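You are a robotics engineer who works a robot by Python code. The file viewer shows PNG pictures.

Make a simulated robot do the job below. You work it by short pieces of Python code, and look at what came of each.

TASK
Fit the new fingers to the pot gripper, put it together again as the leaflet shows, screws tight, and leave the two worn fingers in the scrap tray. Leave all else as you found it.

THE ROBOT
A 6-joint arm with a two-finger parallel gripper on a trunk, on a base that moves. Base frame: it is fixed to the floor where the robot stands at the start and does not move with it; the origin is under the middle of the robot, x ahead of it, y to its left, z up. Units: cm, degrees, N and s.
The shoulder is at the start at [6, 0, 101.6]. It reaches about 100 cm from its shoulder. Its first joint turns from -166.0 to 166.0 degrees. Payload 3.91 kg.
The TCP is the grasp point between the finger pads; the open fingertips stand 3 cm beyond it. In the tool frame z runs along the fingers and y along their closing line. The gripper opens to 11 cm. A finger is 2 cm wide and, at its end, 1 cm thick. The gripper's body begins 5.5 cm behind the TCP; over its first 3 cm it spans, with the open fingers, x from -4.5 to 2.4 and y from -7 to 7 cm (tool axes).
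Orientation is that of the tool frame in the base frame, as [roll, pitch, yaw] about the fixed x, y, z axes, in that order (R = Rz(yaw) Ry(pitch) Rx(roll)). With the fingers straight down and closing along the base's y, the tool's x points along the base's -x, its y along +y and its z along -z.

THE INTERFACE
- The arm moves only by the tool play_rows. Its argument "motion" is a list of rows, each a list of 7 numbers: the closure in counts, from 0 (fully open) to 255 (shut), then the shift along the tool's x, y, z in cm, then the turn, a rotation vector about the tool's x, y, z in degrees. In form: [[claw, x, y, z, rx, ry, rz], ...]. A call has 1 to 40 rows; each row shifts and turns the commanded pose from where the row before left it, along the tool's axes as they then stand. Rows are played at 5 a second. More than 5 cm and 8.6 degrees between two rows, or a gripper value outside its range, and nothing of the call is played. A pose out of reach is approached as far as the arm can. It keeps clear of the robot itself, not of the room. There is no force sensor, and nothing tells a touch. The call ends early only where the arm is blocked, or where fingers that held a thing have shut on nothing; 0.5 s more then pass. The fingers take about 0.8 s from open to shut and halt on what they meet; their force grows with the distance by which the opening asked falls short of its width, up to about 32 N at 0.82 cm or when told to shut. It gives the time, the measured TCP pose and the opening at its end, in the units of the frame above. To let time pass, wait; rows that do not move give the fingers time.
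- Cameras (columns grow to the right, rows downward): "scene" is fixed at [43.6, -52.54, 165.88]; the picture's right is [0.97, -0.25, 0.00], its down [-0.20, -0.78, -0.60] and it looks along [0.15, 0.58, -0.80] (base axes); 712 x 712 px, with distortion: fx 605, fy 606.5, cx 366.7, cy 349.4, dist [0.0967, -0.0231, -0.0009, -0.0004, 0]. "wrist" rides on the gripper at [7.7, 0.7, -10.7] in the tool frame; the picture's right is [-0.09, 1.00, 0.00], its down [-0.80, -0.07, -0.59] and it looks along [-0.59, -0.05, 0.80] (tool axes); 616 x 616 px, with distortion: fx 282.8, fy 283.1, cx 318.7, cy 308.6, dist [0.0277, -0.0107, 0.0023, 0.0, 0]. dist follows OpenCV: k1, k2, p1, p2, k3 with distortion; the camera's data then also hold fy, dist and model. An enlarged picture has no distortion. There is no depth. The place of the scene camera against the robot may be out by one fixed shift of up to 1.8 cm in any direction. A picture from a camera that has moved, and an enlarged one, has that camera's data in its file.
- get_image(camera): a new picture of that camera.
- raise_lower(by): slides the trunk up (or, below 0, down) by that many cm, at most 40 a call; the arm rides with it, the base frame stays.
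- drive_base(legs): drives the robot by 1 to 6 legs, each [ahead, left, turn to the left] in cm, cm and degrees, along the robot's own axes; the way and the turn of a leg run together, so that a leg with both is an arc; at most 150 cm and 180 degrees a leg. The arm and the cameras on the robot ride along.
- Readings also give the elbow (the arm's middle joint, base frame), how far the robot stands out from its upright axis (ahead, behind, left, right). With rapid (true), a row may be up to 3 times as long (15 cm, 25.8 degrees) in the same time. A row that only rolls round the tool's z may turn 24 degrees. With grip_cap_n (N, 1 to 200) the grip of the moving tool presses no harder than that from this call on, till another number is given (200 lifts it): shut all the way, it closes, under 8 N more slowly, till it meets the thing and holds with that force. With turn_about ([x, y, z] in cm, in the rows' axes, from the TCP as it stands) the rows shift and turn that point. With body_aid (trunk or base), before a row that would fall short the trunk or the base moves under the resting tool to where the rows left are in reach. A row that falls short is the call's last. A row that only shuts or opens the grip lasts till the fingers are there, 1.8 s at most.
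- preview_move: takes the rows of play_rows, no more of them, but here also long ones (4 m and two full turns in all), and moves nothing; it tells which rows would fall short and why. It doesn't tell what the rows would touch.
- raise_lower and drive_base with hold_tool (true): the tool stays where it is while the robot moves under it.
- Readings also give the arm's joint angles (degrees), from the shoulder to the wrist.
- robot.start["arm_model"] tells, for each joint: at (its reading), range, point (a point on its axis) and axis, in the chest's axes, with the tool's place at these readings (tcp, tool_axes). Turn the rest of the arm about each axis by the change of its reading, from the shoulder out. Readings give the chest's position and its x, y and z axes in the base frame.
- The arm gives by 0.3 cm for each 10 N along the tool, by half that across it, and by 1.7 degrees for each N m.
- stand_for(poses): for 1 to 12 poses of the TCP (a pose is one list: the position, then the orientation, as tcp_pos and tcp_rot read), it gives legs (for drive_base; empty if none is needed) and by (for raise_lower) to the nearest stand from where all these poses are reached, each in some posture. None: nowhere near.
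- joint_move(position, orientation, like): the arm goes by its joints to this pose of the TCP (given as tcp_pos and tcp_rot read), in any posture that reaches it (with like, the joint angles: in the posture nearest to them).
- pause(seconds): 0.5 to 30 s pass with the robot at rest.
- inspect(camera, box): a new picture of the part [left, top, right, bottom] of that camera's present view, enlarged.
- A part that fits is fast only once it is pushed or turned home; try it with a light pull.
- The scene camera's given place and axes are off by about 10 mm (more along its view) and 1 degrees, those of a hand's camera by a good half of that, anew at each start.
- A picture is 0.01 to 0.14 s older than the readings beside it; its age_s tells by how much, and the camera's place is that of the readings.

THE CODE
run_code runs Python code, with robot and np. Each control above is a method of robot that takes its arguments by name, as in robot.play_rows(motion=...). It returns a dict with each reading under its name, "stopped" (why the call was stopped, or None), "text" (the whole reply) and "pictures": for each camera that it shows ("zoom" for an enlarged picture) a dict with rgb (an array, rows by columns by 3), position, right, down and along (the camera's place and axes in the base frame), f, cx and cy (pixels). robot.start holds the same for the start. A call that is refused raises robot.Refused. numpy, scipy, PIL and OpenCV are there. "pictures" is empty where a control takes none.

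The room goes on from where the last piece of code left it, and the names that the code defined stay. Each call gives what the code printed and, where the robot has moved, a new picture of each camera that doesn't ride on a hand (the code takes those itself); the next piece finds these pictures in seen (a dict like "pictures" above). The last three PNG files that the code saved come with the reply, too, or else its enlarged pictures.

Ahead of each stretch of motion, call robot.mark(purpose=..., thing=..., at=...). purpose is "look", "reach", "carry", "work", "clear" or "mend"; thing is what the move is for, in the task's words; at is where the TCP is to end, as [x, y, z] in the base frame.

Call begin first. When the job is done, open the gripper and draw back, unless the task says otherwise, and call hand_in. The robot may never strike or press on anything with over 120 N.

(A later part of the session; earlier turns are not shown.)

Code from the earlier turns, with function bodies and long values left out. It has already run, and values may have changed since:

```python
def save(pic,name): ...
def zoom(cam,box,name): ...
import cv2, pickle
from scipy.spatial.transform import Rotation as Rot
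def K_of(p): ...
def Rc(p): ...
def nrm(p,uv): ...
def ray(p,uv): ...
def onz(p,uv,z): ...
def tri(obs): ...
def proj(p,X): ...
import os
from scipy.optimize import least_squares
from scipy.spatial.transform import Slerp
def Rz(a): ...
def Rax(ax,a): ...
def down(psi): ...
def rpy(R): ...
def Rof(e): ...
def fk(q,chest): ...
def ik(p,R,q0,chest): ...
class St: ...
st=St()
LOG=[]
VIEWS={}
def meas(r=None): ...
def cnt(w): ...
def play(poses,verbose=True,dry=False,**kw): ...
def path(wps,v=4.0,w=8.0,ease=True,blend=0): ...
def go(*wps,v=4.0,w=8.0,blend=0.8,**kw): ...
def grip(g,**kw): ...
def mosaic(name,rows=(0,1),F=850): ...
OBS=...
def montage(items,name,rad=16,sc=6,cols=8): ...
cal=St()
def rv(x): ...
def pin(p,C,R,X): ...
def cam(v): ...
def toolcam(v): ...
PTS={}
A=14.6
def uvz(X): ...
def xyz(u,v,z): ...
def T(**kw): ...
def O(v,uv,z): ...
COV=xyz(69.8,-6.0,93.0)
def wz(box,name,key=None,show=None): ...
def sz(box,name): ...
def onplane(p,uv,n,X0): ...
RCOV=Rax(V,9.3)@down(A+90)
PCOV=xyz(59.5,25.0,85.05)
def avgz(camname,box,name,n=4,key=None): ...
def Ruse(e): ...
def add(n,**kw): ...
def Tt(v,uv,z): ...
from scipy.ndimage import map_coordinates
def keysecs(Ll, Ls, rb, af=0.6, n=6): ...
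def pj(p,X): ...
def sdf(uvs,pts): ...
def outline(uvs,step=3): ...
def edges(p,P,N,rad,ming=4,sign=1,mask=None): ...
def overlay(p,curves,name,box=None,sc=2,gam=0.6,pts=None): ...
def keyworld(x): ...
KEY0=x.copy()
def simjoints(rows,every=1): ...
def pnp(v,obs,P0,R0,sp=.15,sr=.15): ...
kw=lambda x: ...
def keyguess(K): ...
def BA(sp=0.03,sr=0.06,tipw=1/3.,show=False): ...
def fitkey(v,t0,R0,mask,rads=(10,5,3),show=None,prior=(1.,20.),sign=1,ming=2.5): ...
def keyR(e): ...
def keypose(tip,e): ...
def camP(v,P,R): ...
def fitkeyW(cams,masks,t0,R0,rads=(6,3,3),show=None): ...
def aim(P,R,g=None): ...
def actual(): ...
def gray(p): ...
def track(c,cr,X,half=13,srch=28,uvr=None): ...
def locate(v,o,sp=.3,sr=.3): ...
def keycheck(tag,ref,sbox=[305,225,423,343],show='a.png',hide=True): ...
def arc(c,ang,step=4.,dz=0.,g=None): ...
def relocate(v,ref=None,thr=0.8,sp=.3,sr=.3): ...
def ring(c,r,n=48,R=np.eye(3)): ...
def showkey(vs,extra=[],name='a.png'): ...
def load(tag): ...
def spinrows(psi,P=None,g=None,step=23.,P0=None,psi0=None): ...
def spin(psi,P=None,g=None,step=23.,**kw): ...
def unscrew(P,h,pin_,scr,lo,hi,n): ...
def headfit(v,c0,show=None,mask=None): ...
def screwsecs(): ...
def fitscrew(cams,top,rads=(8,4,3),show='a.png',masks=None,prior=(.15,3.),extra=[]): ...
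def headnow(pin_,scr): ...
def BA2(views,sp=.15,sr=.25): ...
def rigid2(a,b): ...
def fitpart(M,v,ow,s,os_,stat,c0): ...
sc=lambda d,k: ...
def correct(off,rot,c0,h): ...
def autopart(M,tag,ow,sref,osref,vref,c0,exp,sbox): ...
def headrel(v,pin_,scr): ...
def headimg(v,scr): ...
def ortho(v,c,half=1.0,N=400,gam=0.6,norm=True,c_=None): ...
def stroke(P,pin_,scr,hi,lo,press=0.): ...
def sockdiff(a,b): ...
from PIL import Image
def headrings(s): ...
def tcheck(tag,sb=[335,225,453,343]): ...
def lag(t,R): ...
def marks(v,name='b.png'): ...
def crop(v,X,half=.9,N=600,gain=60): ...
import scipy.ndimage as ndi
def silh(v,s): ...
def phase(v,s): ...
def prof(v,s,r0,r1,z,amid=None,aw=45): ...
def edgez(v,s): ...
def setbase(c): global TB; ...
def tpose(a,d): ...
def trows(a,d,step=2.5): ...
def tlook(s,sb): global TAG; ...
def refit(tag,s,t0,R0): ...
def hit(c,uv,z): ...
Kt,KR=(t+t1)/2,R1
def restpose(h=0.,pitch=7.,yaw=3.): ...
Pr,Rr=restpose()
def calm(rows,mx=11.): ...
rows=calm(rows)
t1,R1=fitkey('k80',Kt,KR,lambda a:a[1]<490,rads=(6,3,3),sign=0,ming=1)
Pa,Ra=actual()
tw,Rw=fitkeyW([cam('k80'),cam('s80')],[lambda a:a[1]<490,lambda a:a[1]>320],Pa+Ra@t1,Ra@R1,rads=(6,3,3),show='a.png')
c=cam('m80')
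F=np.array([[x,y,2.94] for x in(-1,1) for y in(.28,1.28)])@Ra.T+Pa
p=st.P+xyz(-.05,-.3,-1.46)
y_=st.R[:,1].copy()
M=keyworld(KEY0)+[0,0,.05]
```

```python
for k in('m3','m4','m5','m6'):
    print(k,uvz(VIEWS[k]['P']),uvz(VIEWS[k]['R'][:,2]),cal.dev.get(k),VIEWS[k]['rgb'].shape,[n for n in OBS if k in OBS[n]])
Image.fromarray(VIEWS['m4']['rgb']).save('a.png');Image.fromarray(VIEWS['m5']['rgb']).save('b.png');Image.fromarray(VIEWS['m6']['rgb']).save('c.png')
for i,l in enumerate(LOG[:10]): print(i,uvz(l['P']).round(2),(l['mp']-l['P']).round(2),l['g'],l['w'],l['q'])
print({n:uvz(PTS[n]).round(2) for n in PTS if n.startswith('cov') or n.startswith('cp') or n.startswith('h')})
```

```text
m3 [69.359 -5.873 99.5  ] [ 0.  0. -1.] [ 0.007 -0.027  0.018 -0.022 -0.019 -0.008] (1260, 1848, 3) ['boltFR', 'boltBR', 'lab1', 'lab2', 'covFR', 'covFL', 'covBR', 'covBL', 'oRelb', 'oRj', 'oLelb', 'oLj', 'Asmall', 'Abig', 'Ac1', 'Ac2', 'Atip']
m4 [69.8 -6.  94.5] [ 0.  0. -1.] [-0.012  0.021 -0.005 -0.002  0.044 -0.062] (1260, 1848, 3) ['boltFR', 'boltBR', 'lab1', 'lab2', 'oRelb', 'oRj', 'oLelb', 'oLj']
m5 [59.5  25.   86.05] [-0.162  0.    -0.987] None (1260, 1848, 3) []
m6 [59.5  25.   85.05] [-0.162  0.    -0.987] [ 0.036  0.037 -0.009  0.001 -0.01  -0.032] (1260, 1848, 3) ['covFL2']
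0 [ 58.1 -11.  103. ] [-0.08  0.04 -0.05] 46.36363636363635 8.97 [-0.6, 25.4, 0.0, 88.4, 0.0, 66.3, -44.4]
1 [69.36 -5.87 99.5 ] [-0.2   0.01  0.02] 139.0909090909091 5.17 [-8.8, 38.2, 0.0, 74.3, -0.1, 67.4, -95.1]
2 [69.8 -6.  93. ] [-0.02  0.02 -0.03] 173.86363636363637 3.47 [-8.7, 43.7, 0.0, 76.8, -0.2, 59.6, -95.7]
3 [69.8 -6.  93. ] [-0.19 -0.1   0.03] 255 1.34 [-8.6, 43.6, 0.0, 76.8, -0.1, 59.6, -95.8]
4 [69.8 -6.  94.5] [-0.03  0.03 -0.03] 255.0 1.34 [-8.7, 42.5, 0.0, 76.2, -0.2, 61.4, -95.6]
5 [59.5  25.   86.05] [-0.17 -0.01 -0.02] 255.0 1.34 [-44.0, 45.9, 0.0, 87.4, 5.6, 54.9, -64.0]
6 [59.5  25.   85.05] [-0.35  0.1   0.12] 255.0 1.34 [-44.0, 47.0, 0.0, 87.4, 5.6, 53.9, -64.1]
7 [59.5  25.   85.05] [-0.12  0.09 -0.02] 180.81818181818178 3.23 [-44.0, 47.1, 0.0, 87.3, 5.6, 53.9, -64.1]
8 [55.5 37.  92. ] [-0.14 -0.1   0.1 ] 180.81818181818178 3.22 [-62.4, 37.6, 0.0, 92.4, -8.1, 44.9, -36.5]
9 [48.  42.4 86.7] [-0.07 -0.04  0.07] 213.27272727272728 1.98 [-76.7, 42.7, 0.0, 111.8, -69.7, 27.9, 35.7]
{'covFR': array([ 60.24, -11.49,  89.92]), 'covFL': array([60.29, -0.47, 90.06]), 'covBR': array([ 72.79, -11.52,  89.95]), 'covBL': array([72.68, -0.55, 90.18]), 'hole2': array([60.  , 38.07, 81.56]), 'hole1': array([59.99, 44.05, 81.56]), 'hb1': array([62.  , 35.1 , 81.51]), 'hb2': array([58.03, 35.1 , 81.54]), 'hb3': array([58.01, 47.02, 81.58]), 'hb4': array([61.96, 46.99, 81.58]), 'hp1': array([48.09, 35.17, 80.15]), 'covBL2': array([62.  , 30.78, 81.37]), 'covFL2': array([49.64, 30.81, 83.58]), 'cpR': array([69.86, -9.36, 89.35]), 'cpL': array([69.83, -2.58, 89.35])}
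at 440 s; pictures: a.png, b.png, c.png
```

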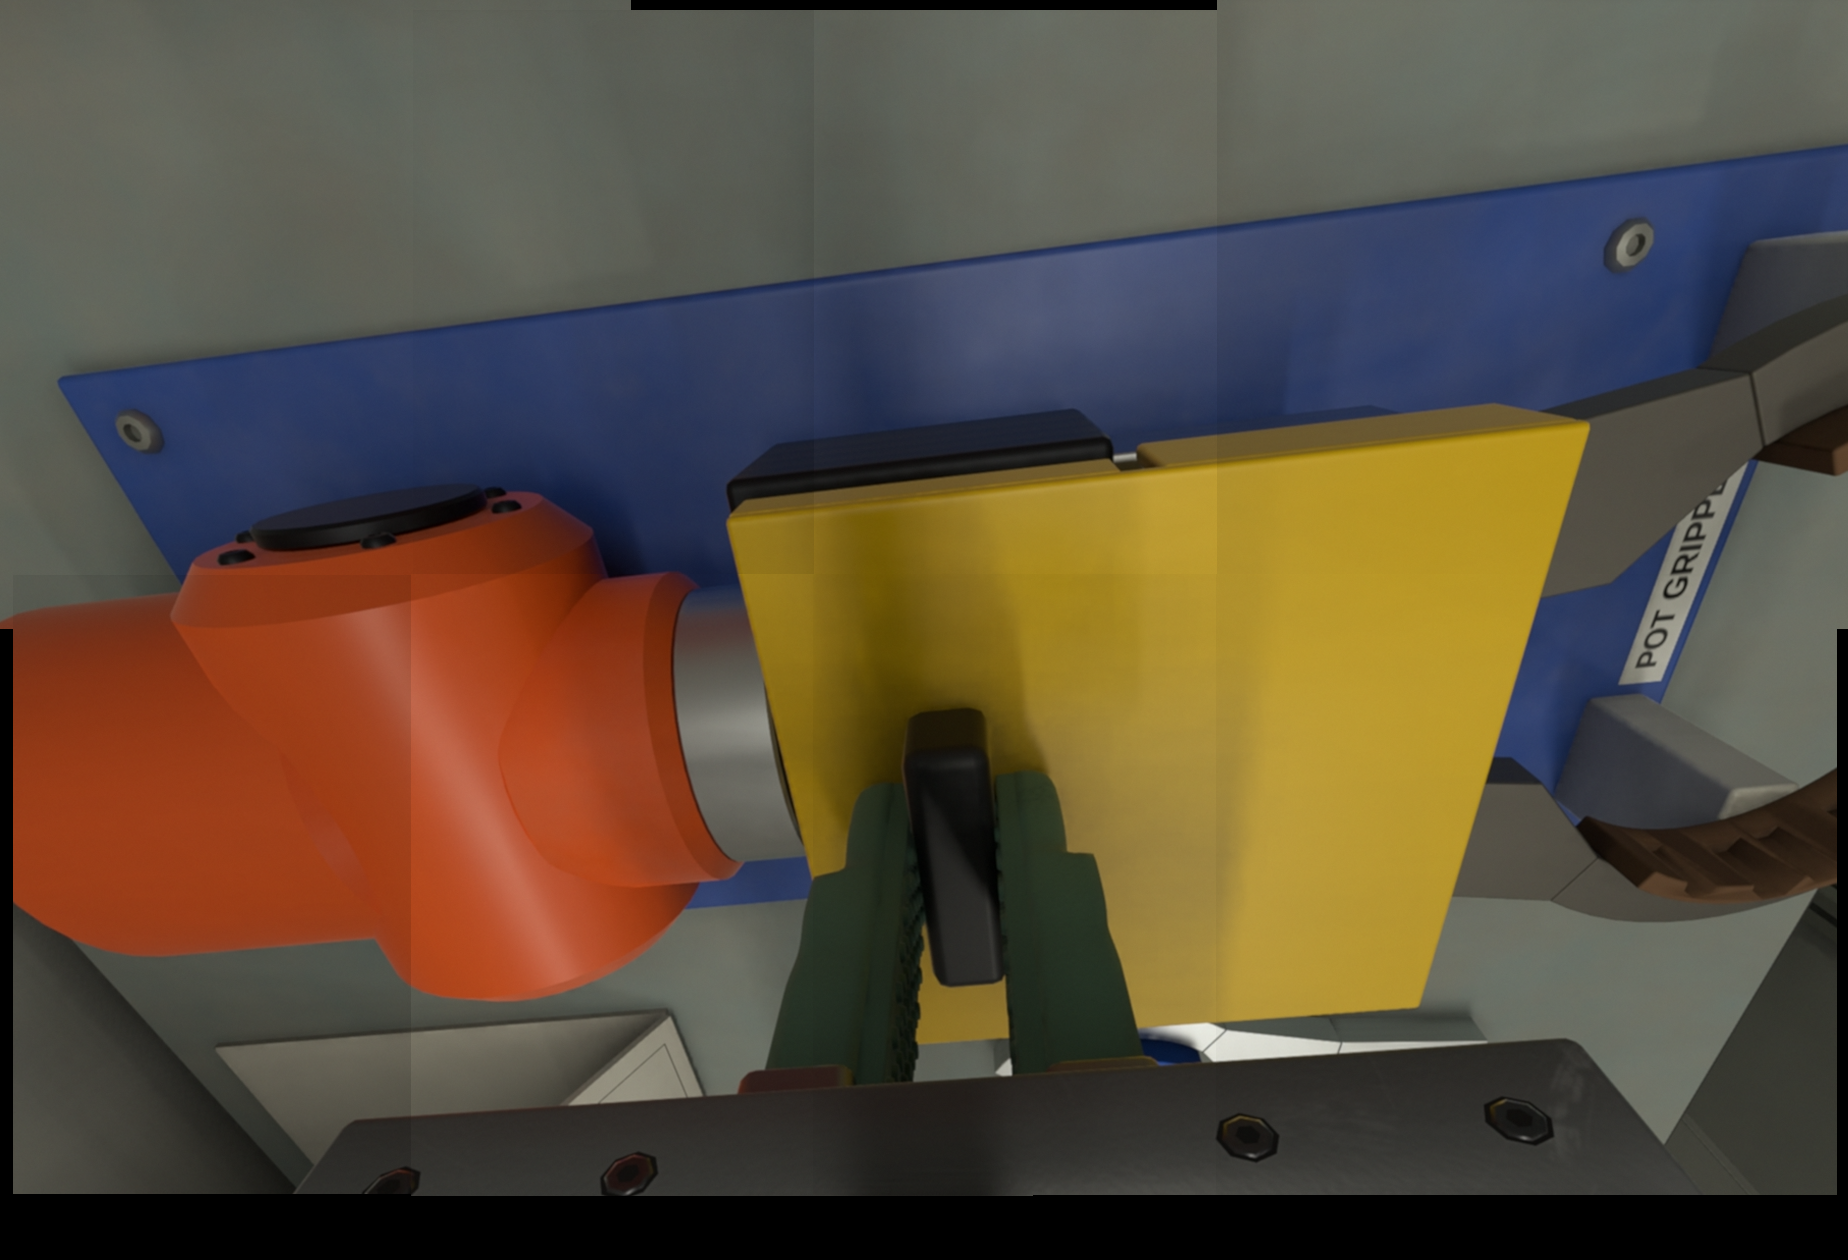

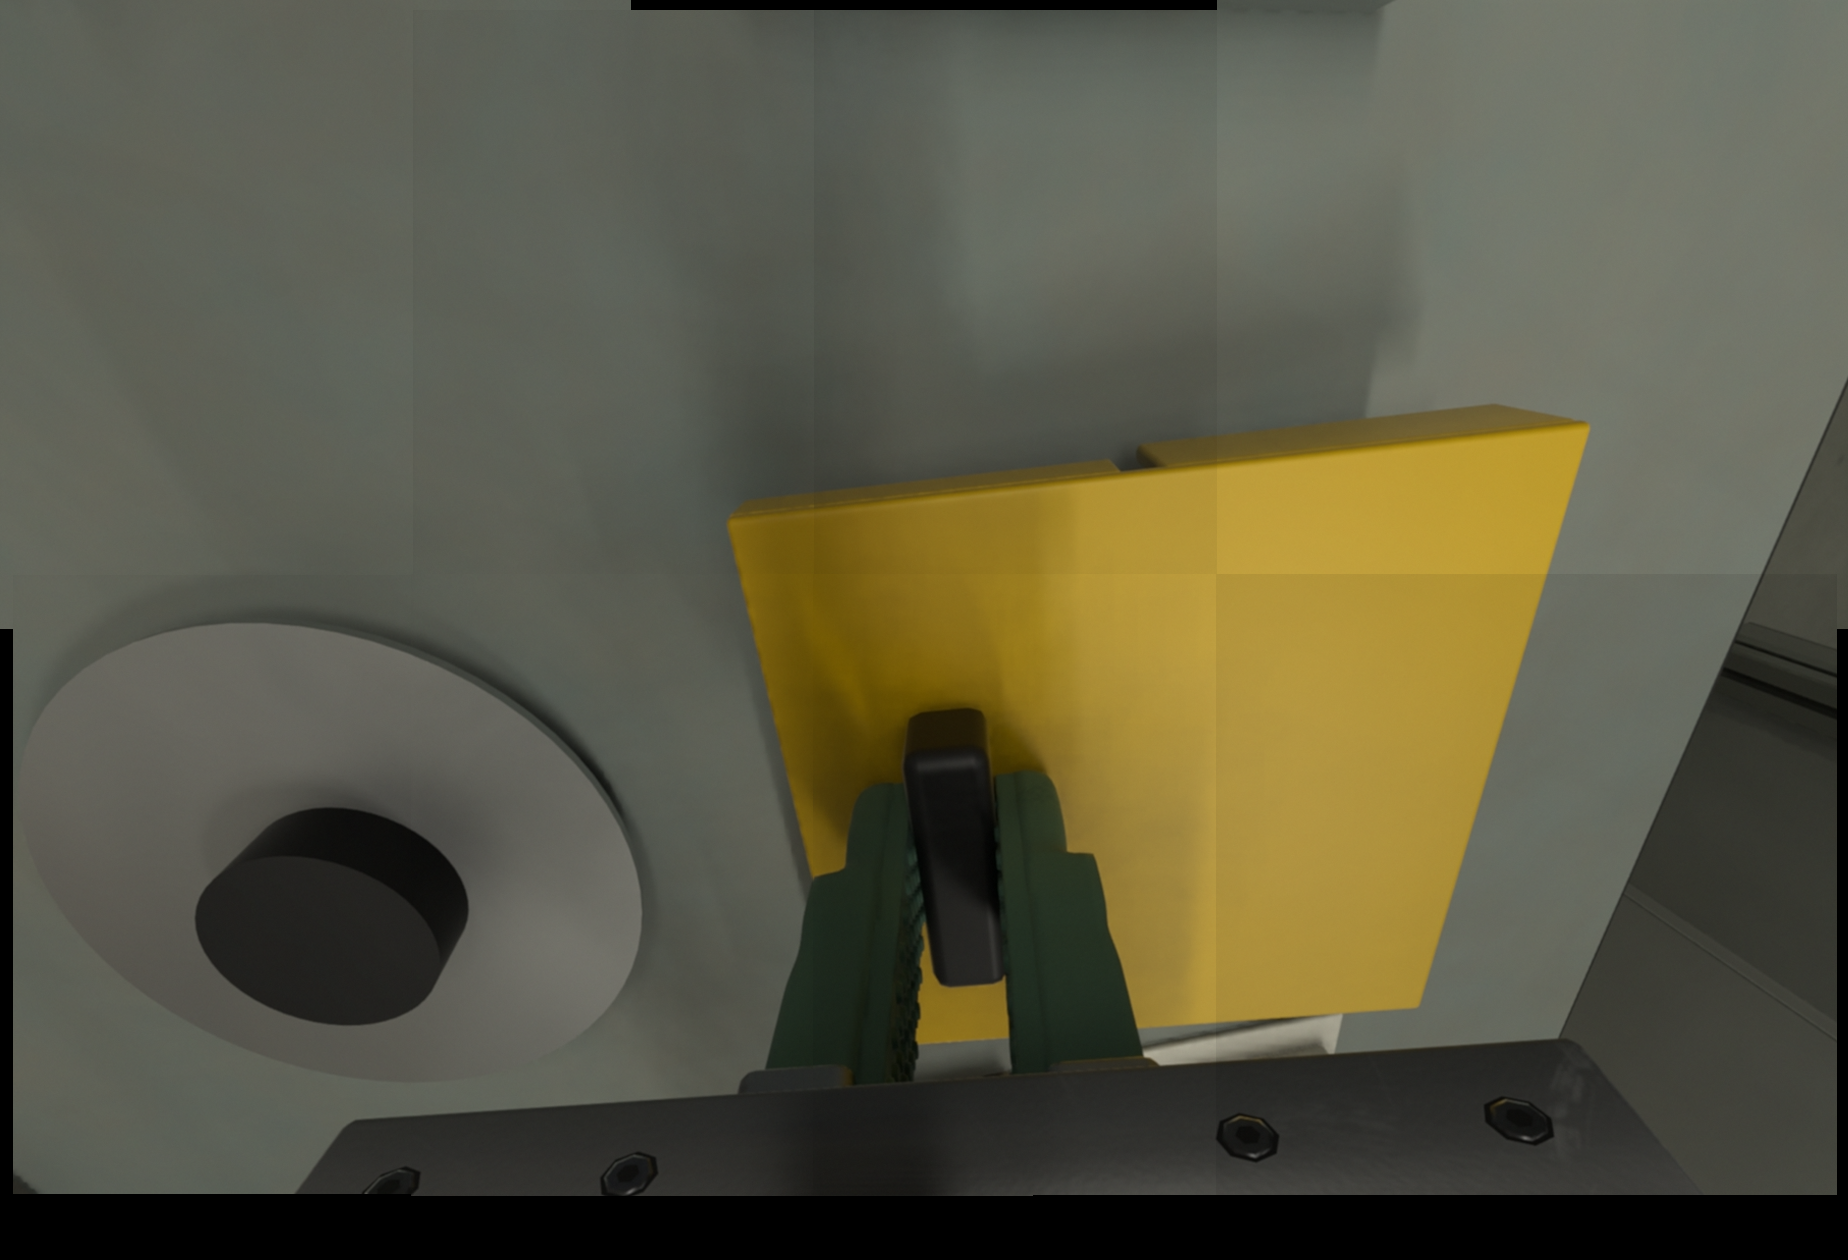

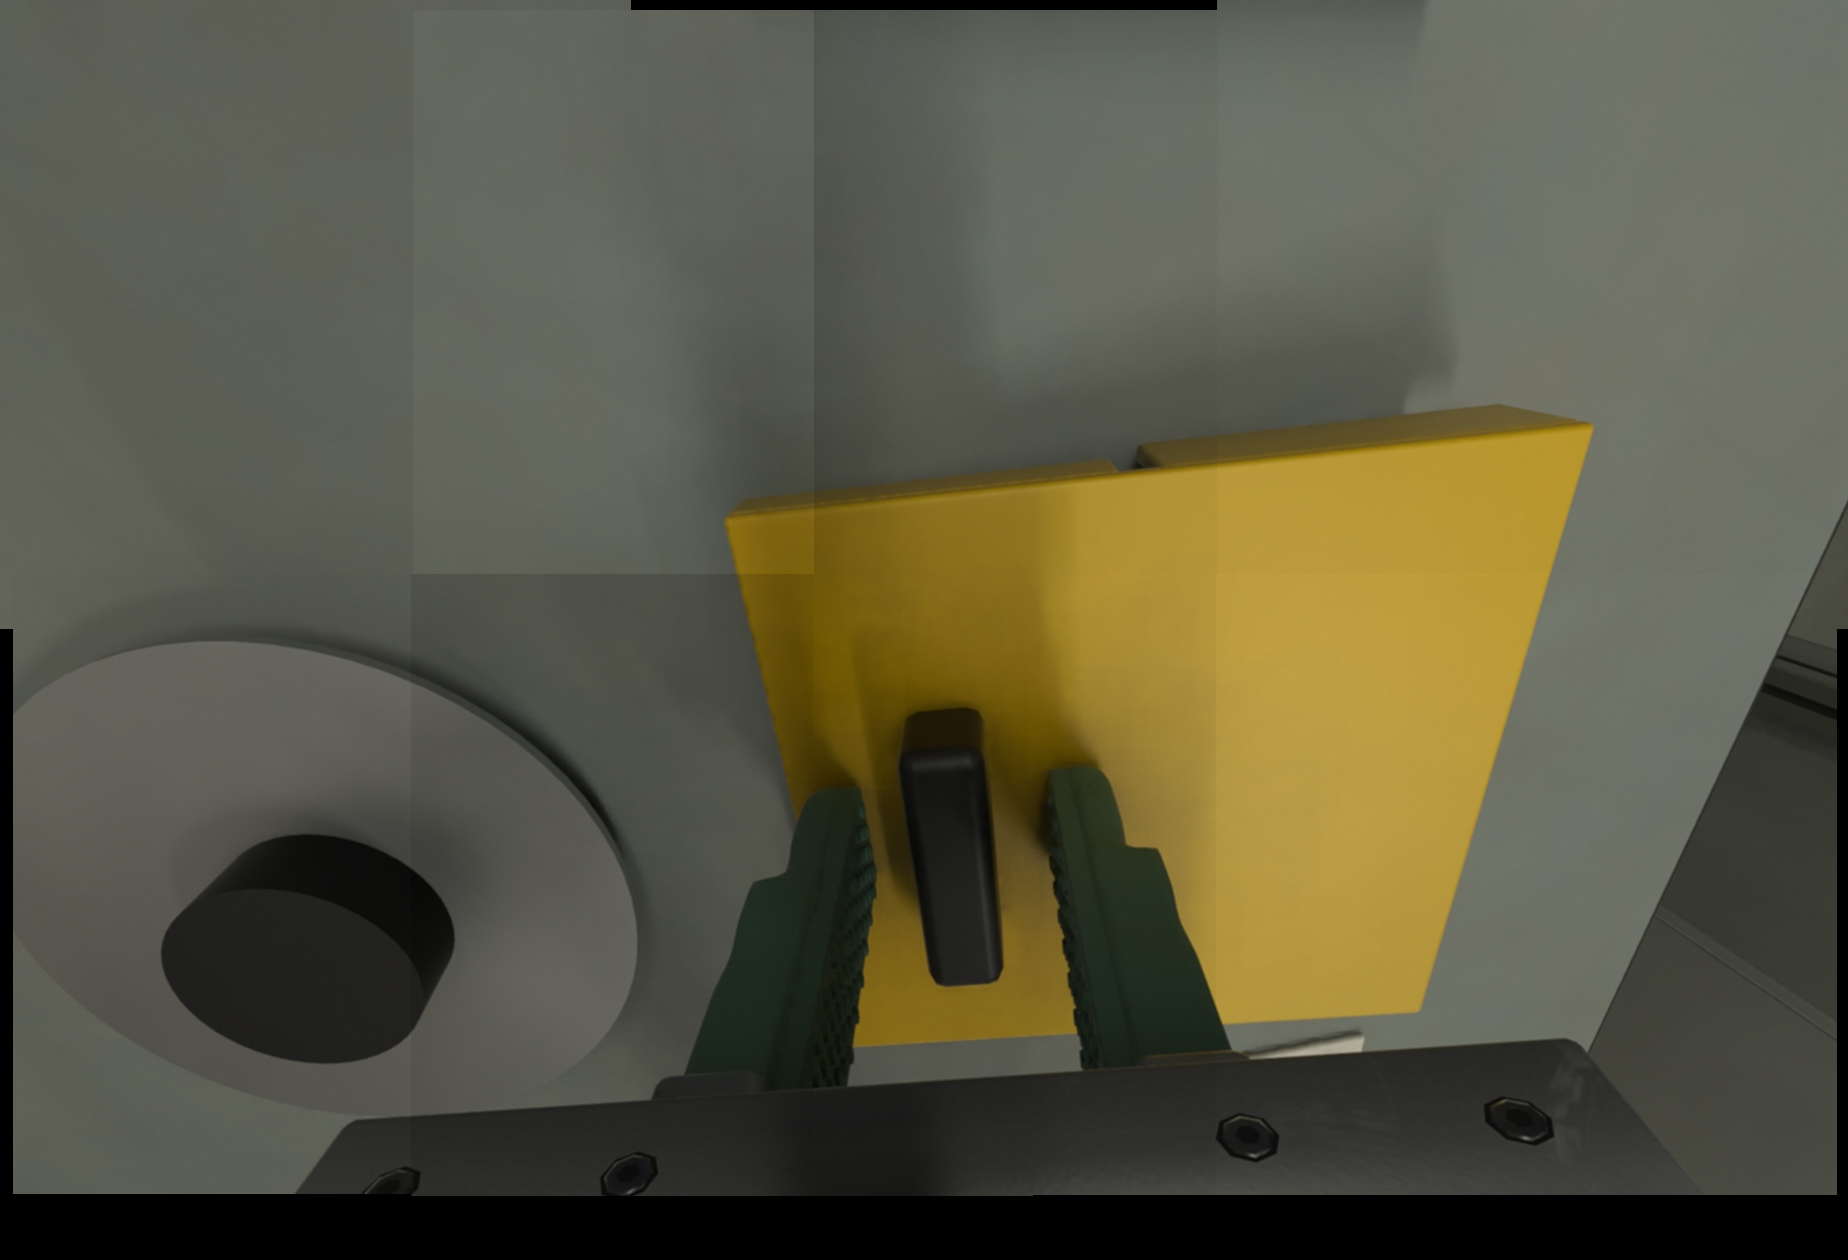

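```python
st.dev=np.array([-.05,.25,-.15,.1,0,-.1])
Pg=PCOV-st.dev[:3];zc=RCOV[:,2]
robot.mark(purpose='reach',thing='cover',at=[float(a) for a in Pg])
rows=path([(st.P-st.R[:,2]*2.5+st.R[:,1]*.3,st.R,None),(xyz(50.5,39.5,89),Slerp([0,1],Rot.from_matrix([st.R,RCOV]))(.2).as_matrix(),cnt(1.8)),(Pg-zc*4.2,RCOV,cnt(3.2)),(Pg-zc*.6,RCOV,None)],v=2.2,w=6,blend=.7)
rows=calm(rows,13);simjoints(rows,3);play(rows)
m=mosaic('m82')
def yel(v):
    a=VIEWS[v]['rgb'].astype(np.float32);return (a[...,1]-a[...,2])/(a.sum(-1)+30)*400
def covedges():
    c=toolcam('m4');out=[]
    for a,b,z in (((1583,440),(1423,992),3.08),((1405,1007),(1150,1027),3.08),((735,548),(806,858),3.08),((1485,405),(1150,443),5.75),((1100,460),(760,498),4.35)):
        a,b=np.array(a,float),np.array(b,float);n=np.array([b[1]-a[1],a[0]-b[0]]);n/=np.linalg.norm(n)
        for s_ in np.linspace(0,1,30): out.append((a+(b-a)*s_,n,z))
    g=yel('m4');X=[];N=[]
    for q,n,z in out:
        e=fedge(g,q,n,6)
        if e is not None: X.append(hit(c,e,z));N.append(n)
    return np.array(X),np.array(N)
def fedge(g,q,n,rad):
    ts=np.arange(-rad,rad+.01,.25);tt=np.array([n[1],-n[0]])
    pr=np.mean([map_coordinates(g,[q[1]+ts*n[1]+k*tt[1],q[0]+ts*n[0]+k*tt[0]],order=1) for k in(-3,-1.5,0,1.5,3)],0)
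    gr=np.abs(np.gradient(ndi.gaussian_filter1d(pr,3)));i=gr.argmax()
    if gr[i]<2: return None
    w=gr*(abs(np.arange(len(ts))-i)<8);return q+n*(w*ts).sum()/w.sum()
CX,CN=covedges();CC=np.array([0,0,2.])
def covfit(v,x0=None,pr=(1,1,1,1.,1.,1.)):
    c=toolcam(v);g=yel(v);x=np.zeros(6) if x0 is None else np.array(x0,float);x0=x.copy();mm=lambda x:(CX-CC)@rv(x[3:]).T+CC+x[:3]
    for rad in(25,8,4):
        E=[fedge(g,q,n,rad) for q,n in zip(pj(c,mm(x)),CN)];k=[i for i,e in enumerate(E) if e is not None];E=np.array([E[i] for i in k])
        s=least_squares(lambda x:np.r_[np.sum((pj(c,mm(x))[k]-E)*CN[k],1),(x-x0)/pr],x,loss='soft_l1',f_scale=.4);x=s.x
    print(v,'cover in hand vs m4',x,'n',len(k),'rms',np.sqrt(np.mean(s.fun**2)).round(2));return x
covfit('m5');covfit('m6');xc=covfit('m82',[0,0,.6,0,0,0])
```

```text
0 [49.7 42.3 84.8] [ -63.   45.    0.  116. -123.   18.   77.] 0.0 wrist [ 39.3  38.3 102. ]
3 [49.6 40.7 87.6] [-65.  39.   0. 117. -98.  14.  53.] 0.0 wrist [ 40.5  37.2 105.6]
6 [50.6 39.3 88.7] [-67.  37.   0. 114. -61.  14.  18.] 0.0 wrist [ 42.7  36.2 107.4]
9 [51.7 37.7 89. ] [-67.  37.   0. 110. -33.  18. -10.] 0.0 wrist [ 45.1  34.9 108.3]
12 [54.  34.1 89.1] [-60.  37.   0. 103.  -8.  29. -39.] 0.0 wrist [ 50.1  32.1 109.1]
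15 [57.5 28.8 89.2] [-50.  39.   0.  93.   3.  46. -57.] 0.0 wrist [ 57.7  28.  109.7]
18 [59.9 24.8 87.9] [-43.  44.   0.  86.   5.  58. -65.] 0.0 wrist [ 63.2  24.8 108.1]
20 [59.6 24.7 85.8] [-43.  46.   0.  87.   6.  55. -65.] 0.0 wrist [ 62.9  24.7 106. ]
t 444.5 cmd [51.421 38.965 85.792] err [-0.231  0.275 -0.282] rot [0.071 0.122 0.1  ] w 3.25 q [-43.8, 46.5, 0.0, 87.4, 5.7, 54.3, -64.5] chest 101.55  
m5 cover in hand vs m4 [-0.035  0.047 -0.026  0.519  0.02  -0.073] n 150 rms 0.66
m6 cover in hand vs m4 [-0.048 -0.06   0.089 -1.314  0.235 -0.184] n 137 rms 0.55
m82 cover in hand vs m4 [-0.113 -0.095  0.584 -1.524  0.433  0.084] n 137 rms 0.53
at 445 s; pictures: scene, m82.png
```

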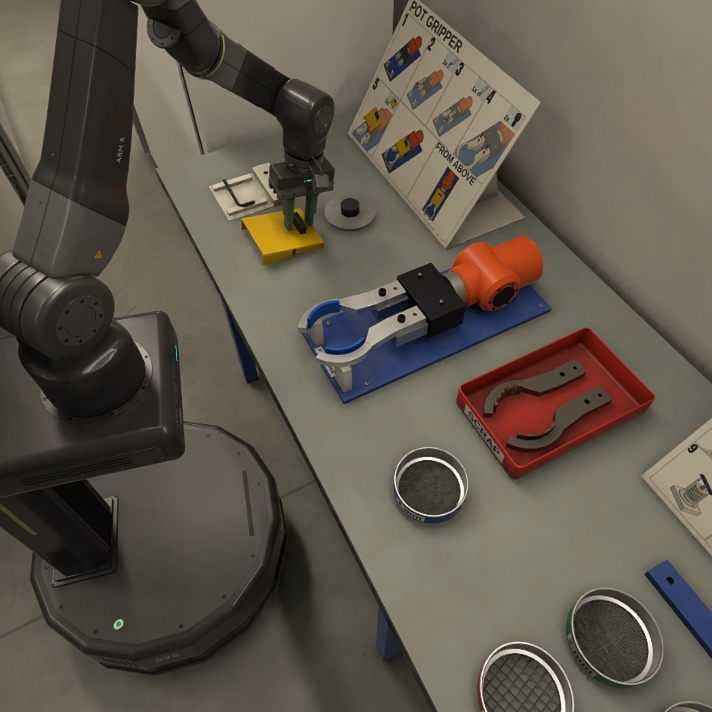

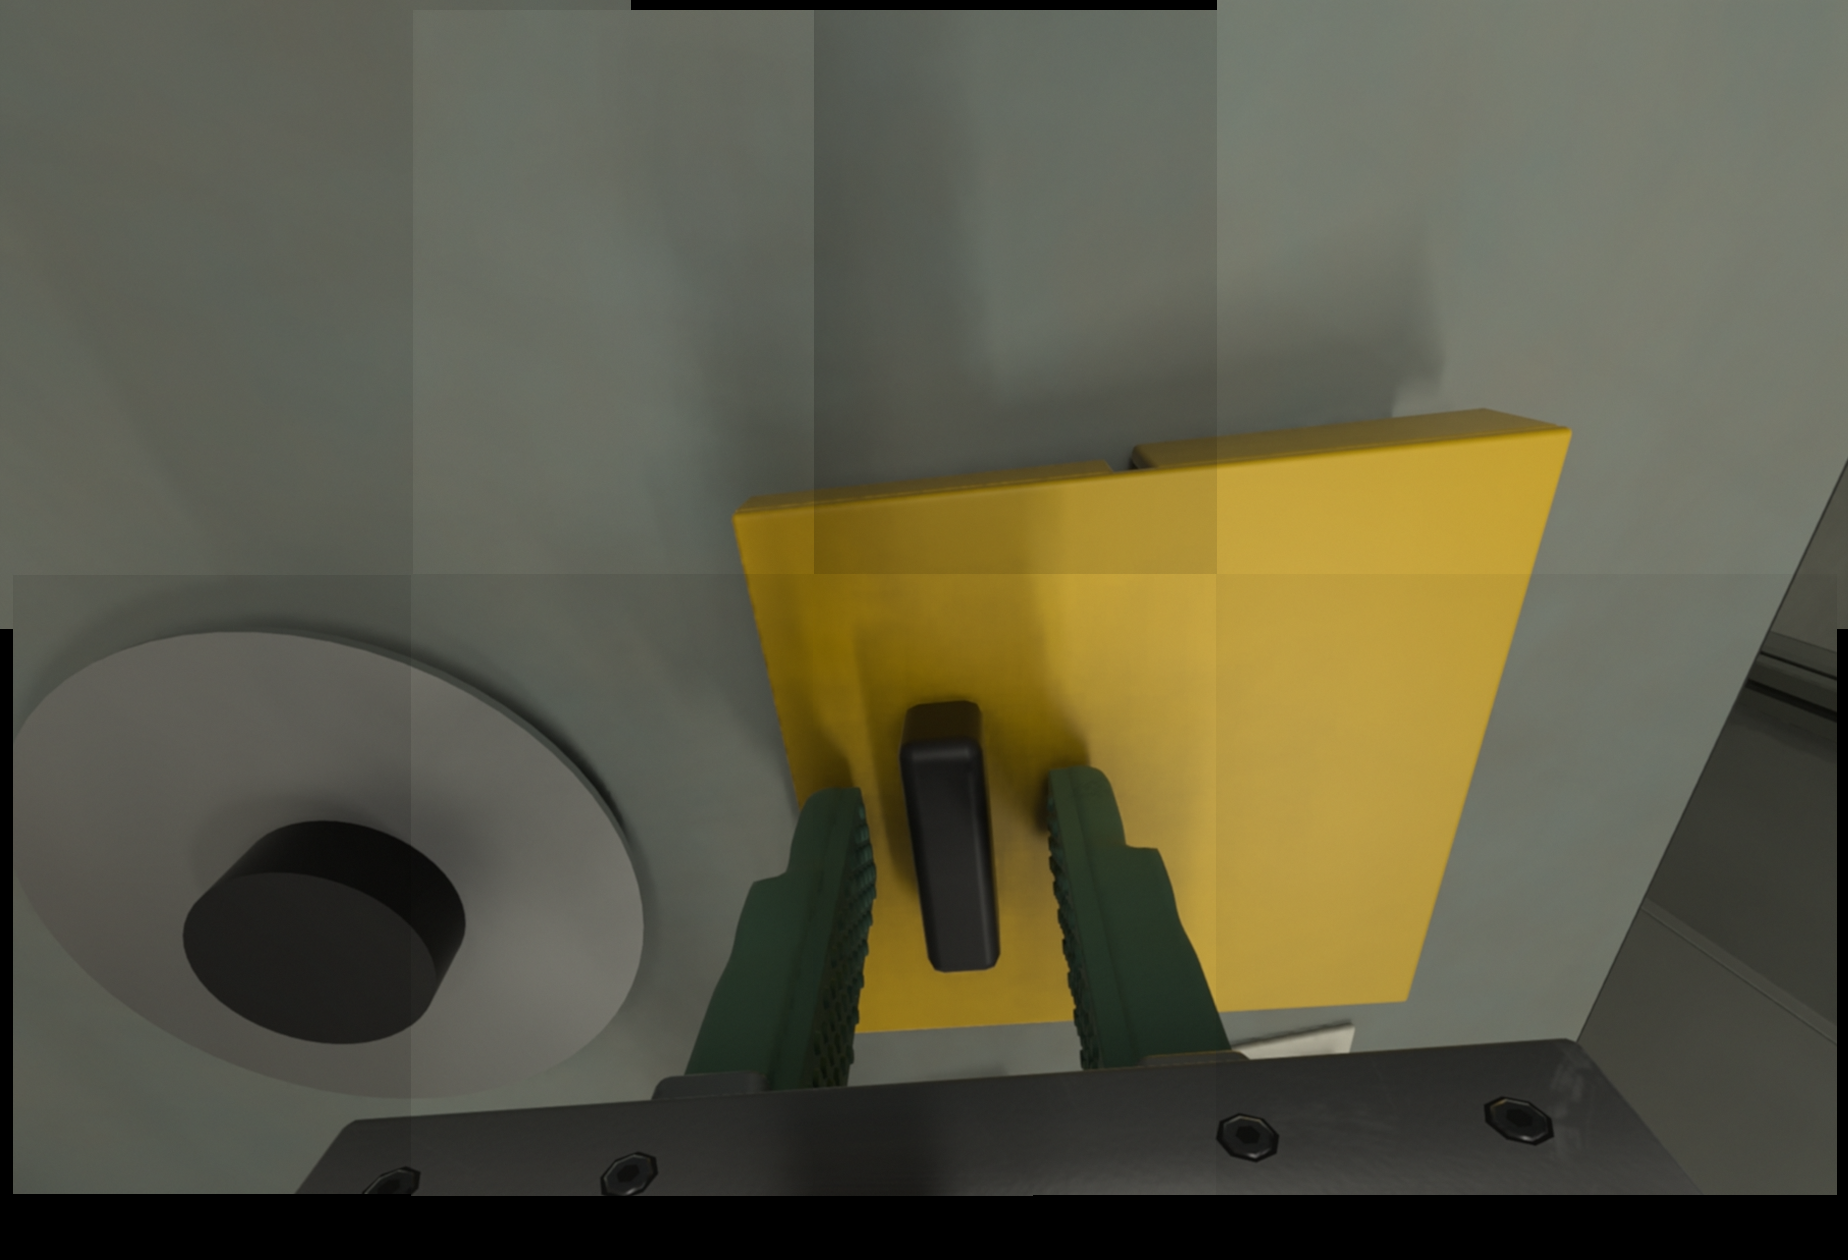

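```python
def yel(v):
    a=VIEWS[v]['rgb'].astype(np.float32);return (a[...,1]-a[...,2])
CX,CN=covedges();covfit('m5');covfit('m6');xc=covfit('m82',[0,0,.6,0,0,0])
assert abs(xc[2]-.55)<.2 and np.abs(xc[3:]).max()<2.5
Rg=st.R@rv(xc[3:]*[1,0,0]);Pg=st.P+st.R@(xc[:3]+CC-[0,0,.1])-Rg@CC
robot.mark(purpose='reach',thing='cover',at=[float(a) for a in Pg])
go((Pg,Rg,cnt(2.2)),v=.5)
grip(255,grip_cap_n=200)
assert 1.2<st.r['gripper_width']<1.5
Rs=down(A+90);Ph=COV-np.array([0.03,.2,-.1])+[0,0,1.7]
robot.mark(purpose='carry',thing='cover',at=[float(a) for a in COV])
go((st.P+[0,0,5],st.R,None),(xyz(62,17.5,96.5),Rs,None),(Ph+[0,0,2.3],Rs,None),(Ph,Rs,None),v=2.6,w=6,blend=.8)
m=mosaic('m83');xc=covfit('m83')
st.dev=np.array([0.03,.2,-.1,0,0,0]);cal.dev['m83']=st.dev.copy();os.remove('m83.png');marks('m83')
avgz('scene',[345,245,463,363],'s83',3);overlay(VIEWS['s83'],[],'a.png',sc=1.3)
```

```text
m5 cover in hand vs m4 [-0.305  0.024  0.11  -0.358  1.251 -0.72 ] n 110 rms 0.91
m6 cover in hand vs m4 [-0.286 -0.035  0.117 -1.264  1.195 -0.675] n 102 rms 0.89
m82 cover in hand vs m4 [-0.357 -0.072  0.619 -1.514  1.453 -0.415] n 102 rms 0.9
t 445.5 cmd [51.369 39.321 85.259] err [-0.219  0.259 -0.319] rot [ 0.029 -0.11   0.1  ] w 2.24 q [-43.9, 47.6, 0.0, 86.2, 6.3, 55.5, -64.7] chest 101.55  
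t 446.3 cmd [51.369 39.321 85.259] err [-0.169  0.249 -0.289] rot [-0.043 -0.232 -0.1  ] w 1.35 q [-43.9, 47.6, 0.0, 86.1, 6.3, 55.6, -64.7] chest 101.55  
t 450.5 cmd [69.029 11.588 94.8  ] err [-0.239  0.112 -0.27 ] rot [ 0.122 -0.072 -0.2  ] w 1.35 q [-8.4, 42.2, 0.0, 76.6, 0.1, 61.1, -96.0] chest 101.53  
m83 cover in hand vs m4 [0.269 0.008 0.04  0.327 0.076 0.234] n 150 rms 0.25
boltFR [1630.  247.]; boltFL [1466.  813.]; boltBR [140. 431.]; lab1 [1657.  680.]; lab2 [1615.  684.]; cpR [938. 598.]; cpL [972. 899.]; jawR1 [1420.  421.]; jawL1 [1359.  736.]; jawR2 [1382.  621.]; lab3 [1758.  423.]; lab4 [1708.  428.]; jawL2 [1334.  871.]; npL [1175.  853.]; nLj1 [1383.  779.]; nLj2 [1360.  888.]; noLj [1548.  897.]; noLelb [1538.  781.]; nLe1 [1126.  802.]; rpR [1191.  569.]; rRj1 [1453.  455.]; rRj2 [1417.  622.]; roRj [1744.  375.]; roRelb [1605.  582.]; rRe1 [1131.  491.];
at 451 s; pictures: scene, b.png, a.png
```

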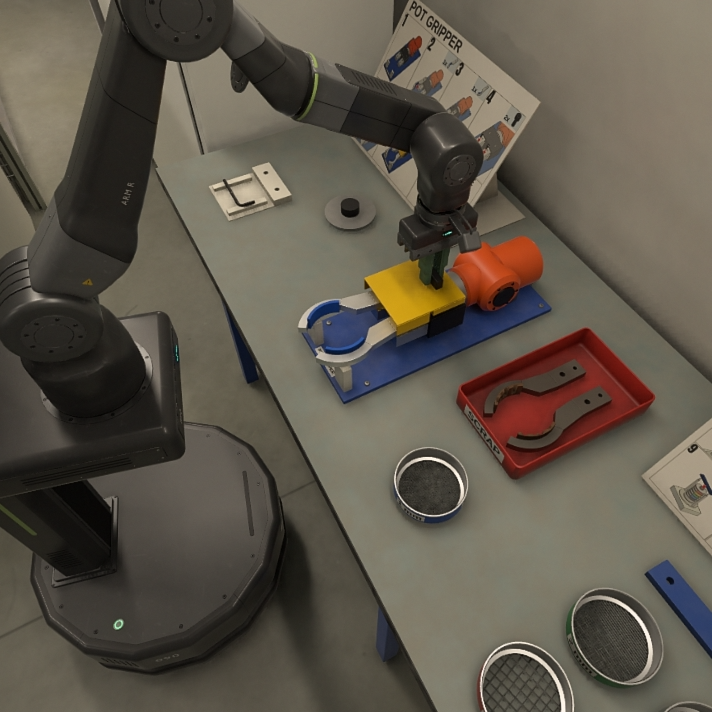

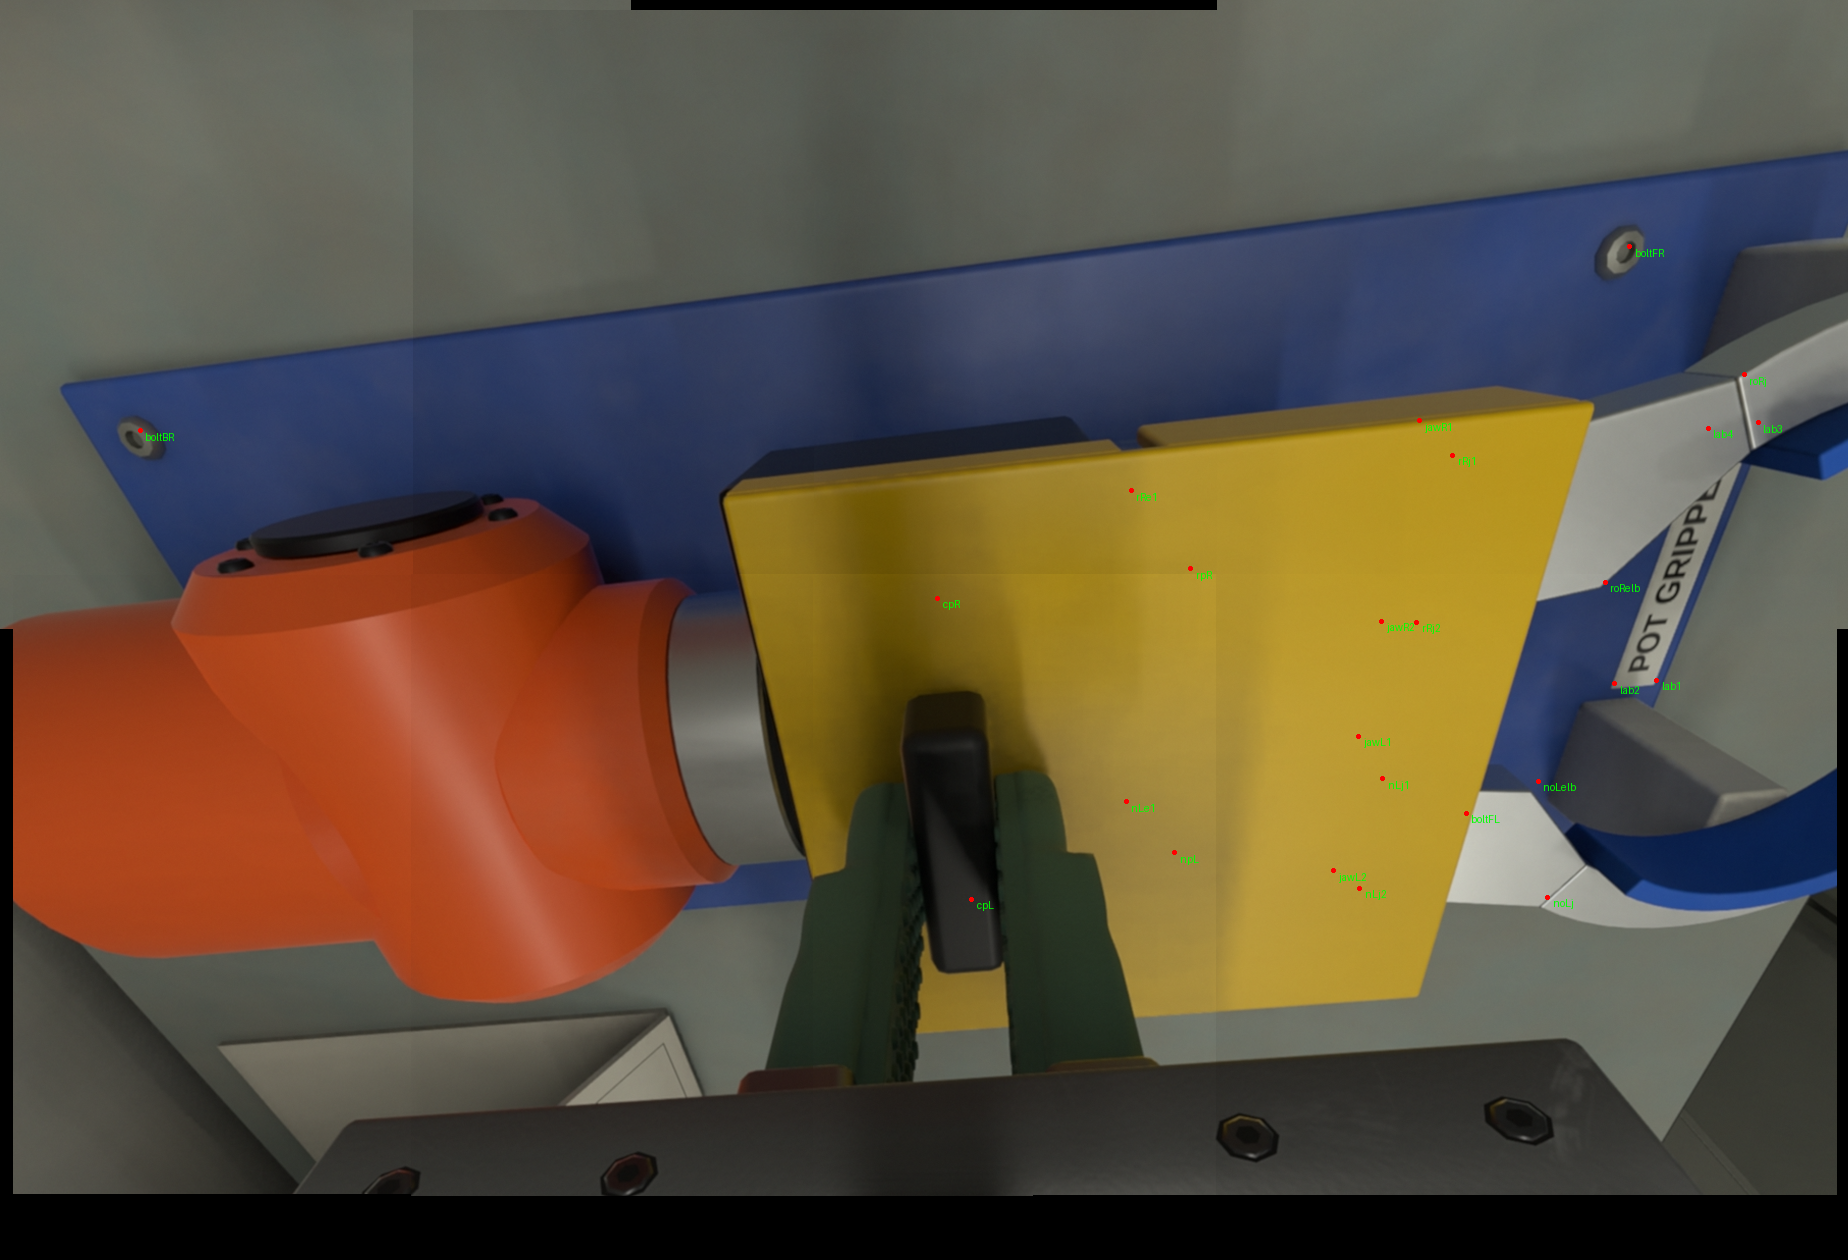

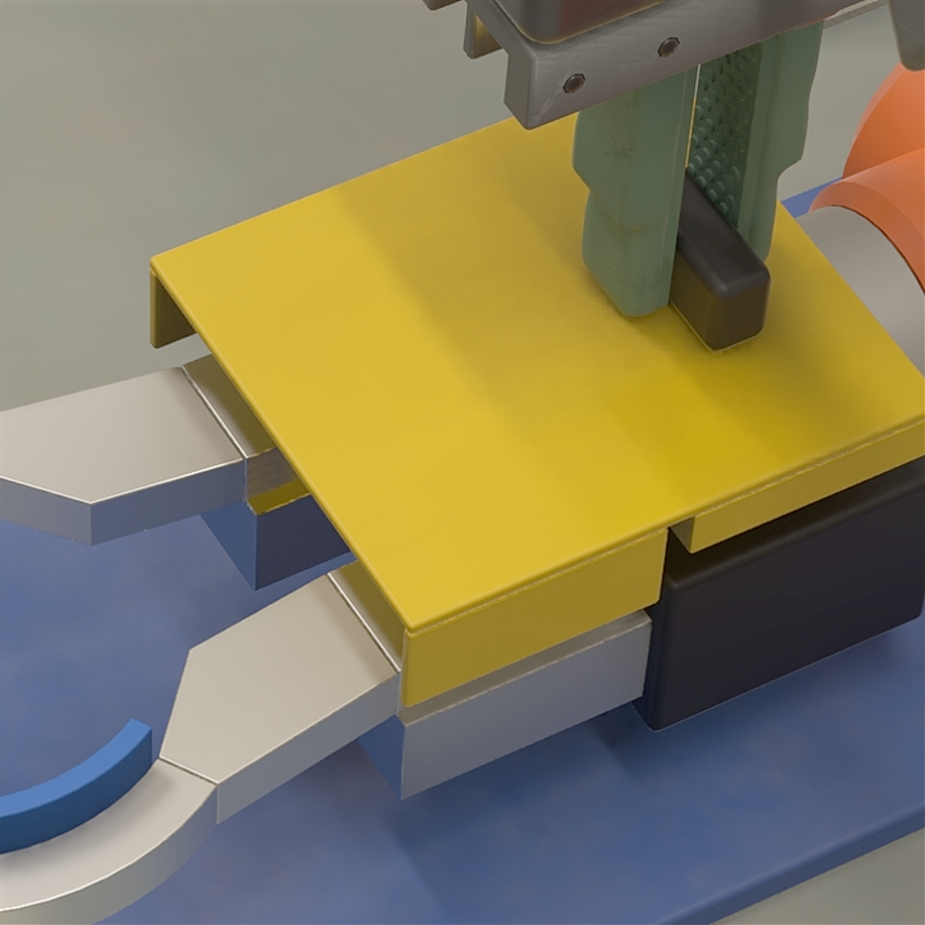

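```python
c4=cam('m4');c3=cam('m3')
g4,g83=[cv2.cvtColor(VIEWS[k]['rgb'],cv2.COLOR_RGB2GRAY) for k in('m4','m83')]
feat=[((1632,244),80.9),((137,432),80.9),((62,381),80.7),((1640,665),80.7),((1670,590),80.7),((1690,540),80.7),((236,557),88.5),((378,541),89.5),((505,507),88.5),((1076,411),82.5),((780,445),82.5),((1752,243),86),((1735,793),86.8),((1597,700),80.8),((667,1020),80.2),((220,1047),80.2),((690,590),87),((738,866),87)]
X=[];Q=[]
for q,z_ in feat:
    Xw=hit(c4,q,z_);T_=g4[q[1]-22:q[1]+23,q[0]-22:q[0]+23];S_=g83[q[1]-40:q[1]+41,q[0]-40:q[0]+41]
    mt=cv2.matchTemplate(S_,T_,cv2.TM_CCOEFF_NORMED);i,j=np.unravel_index(mt.argmax(),mt.shape)
    if 0<i<36 and 0<j<36 and mt[i,j]>.88:
        dy=.5*(mt[i-1,j]-mt[i+1,j])/(mt[i-1,j]-2*mt[i,j]+mt[i+1,j]);dx=.5*(mt[i,j-1]-mt[i,j+1])/(mt[i,j-1]-2*mt[i,j]+mt[i,j+1])
        X.append(Xw);Q.append((q[0]+j-18+dx,q[1]+i-18+dy))
X,Q=np.array(X),np.array(Q)
s=least_squares(lambda x:(pj(camP('m83',st.P+x[:3],rv(x[3:])@st.R),X)-Q).ravel(),st.dev,loss='soft_l1',f_scale=.3);print(len(X),s.x,np.sqrt(np.mean(s.fun**2)))
st.dev=s.x.copy();cal.dev['m83']=s.x.copy()
def covpose(v,x):
    d=cal.dev[v];P,R=VIEWS[v]['P']+d[:3],rv(d[3:])@VIEWS[v]['R'];Rn=R@rv(x[3:]);return P+R@(CC+x[:3])-Rn@CC,Rn
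def rep(n,P,R): print(n,'pins level',uvz(P+R@[0,0,4.]),'rot',uvz(Rot.from_matrix(R@Rs.T).as_rotvec(degrees=True)))
rep('m4',*covpose('m4',np.zeros(6)));rep('now',*covpose('m83',xc))
d=cal.dev['m3'];x3=covfit('m3',np.r_[VIEWS['m3']['R'].T@(COV-VIEWS['m3']['P']),Rot.from_matrix(VIEWS['m3']['R'].T@Rs).as_rotvec(degrees=True)],pr=(1,1,1,.05,.05,1.));rep('seat m3',*covpose('m3',x3))
ct=toolcam('m4');CK=np.array([hit(ct,q,z_) for q,z_ in(((729,519),3.1),((1588,423),3.1),((1419,1006),3.1),((1496,404),5.75),((1139,444),5.75),((1108,459),4.35),((745,499),4.35))])
P_,R_=covpose('m83',xc);P4,R4=covpose('m4',np.zeros(6))
a1=overlay(cam('s83'),[(pj(cam('s83'),np.r_[CK,CX]@R_.T+P_),(255,0,0))],None,sc=900.5/712)
a2=overlay(cam('zg'),[(pj(cam('zg'),np.r_[CK,CX]@R4.T+P4-[0,0,1.5]),(255,0,0))],None,sc=900.5/VIEWS['zg']['rgb'].shape[0])
Image.fromarray(np.hstack([a1,a2])).save('a.png')
```

```text
18 [-0.139  0.017 -0.223  0.193 -0.123 -0.098] 1.2117319300824774
m4 pins level [69.791 -5.976 90.495] rot [ 0.009  0.043 -0.062]
now pins level [69.605 -6.395 90.537] rot [ 0.08  -0.495 -0.333]
m3 cover in hand vs m4 [ 0.184 -0.441  6.429  0.003  0.013 -0.628] n 131 rms 0.18
seat m3 pins level [69.8   -6.095 89.089] rot [-0.039 -0.016  0.02 ]
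at 451 s; pictures: a.png
```

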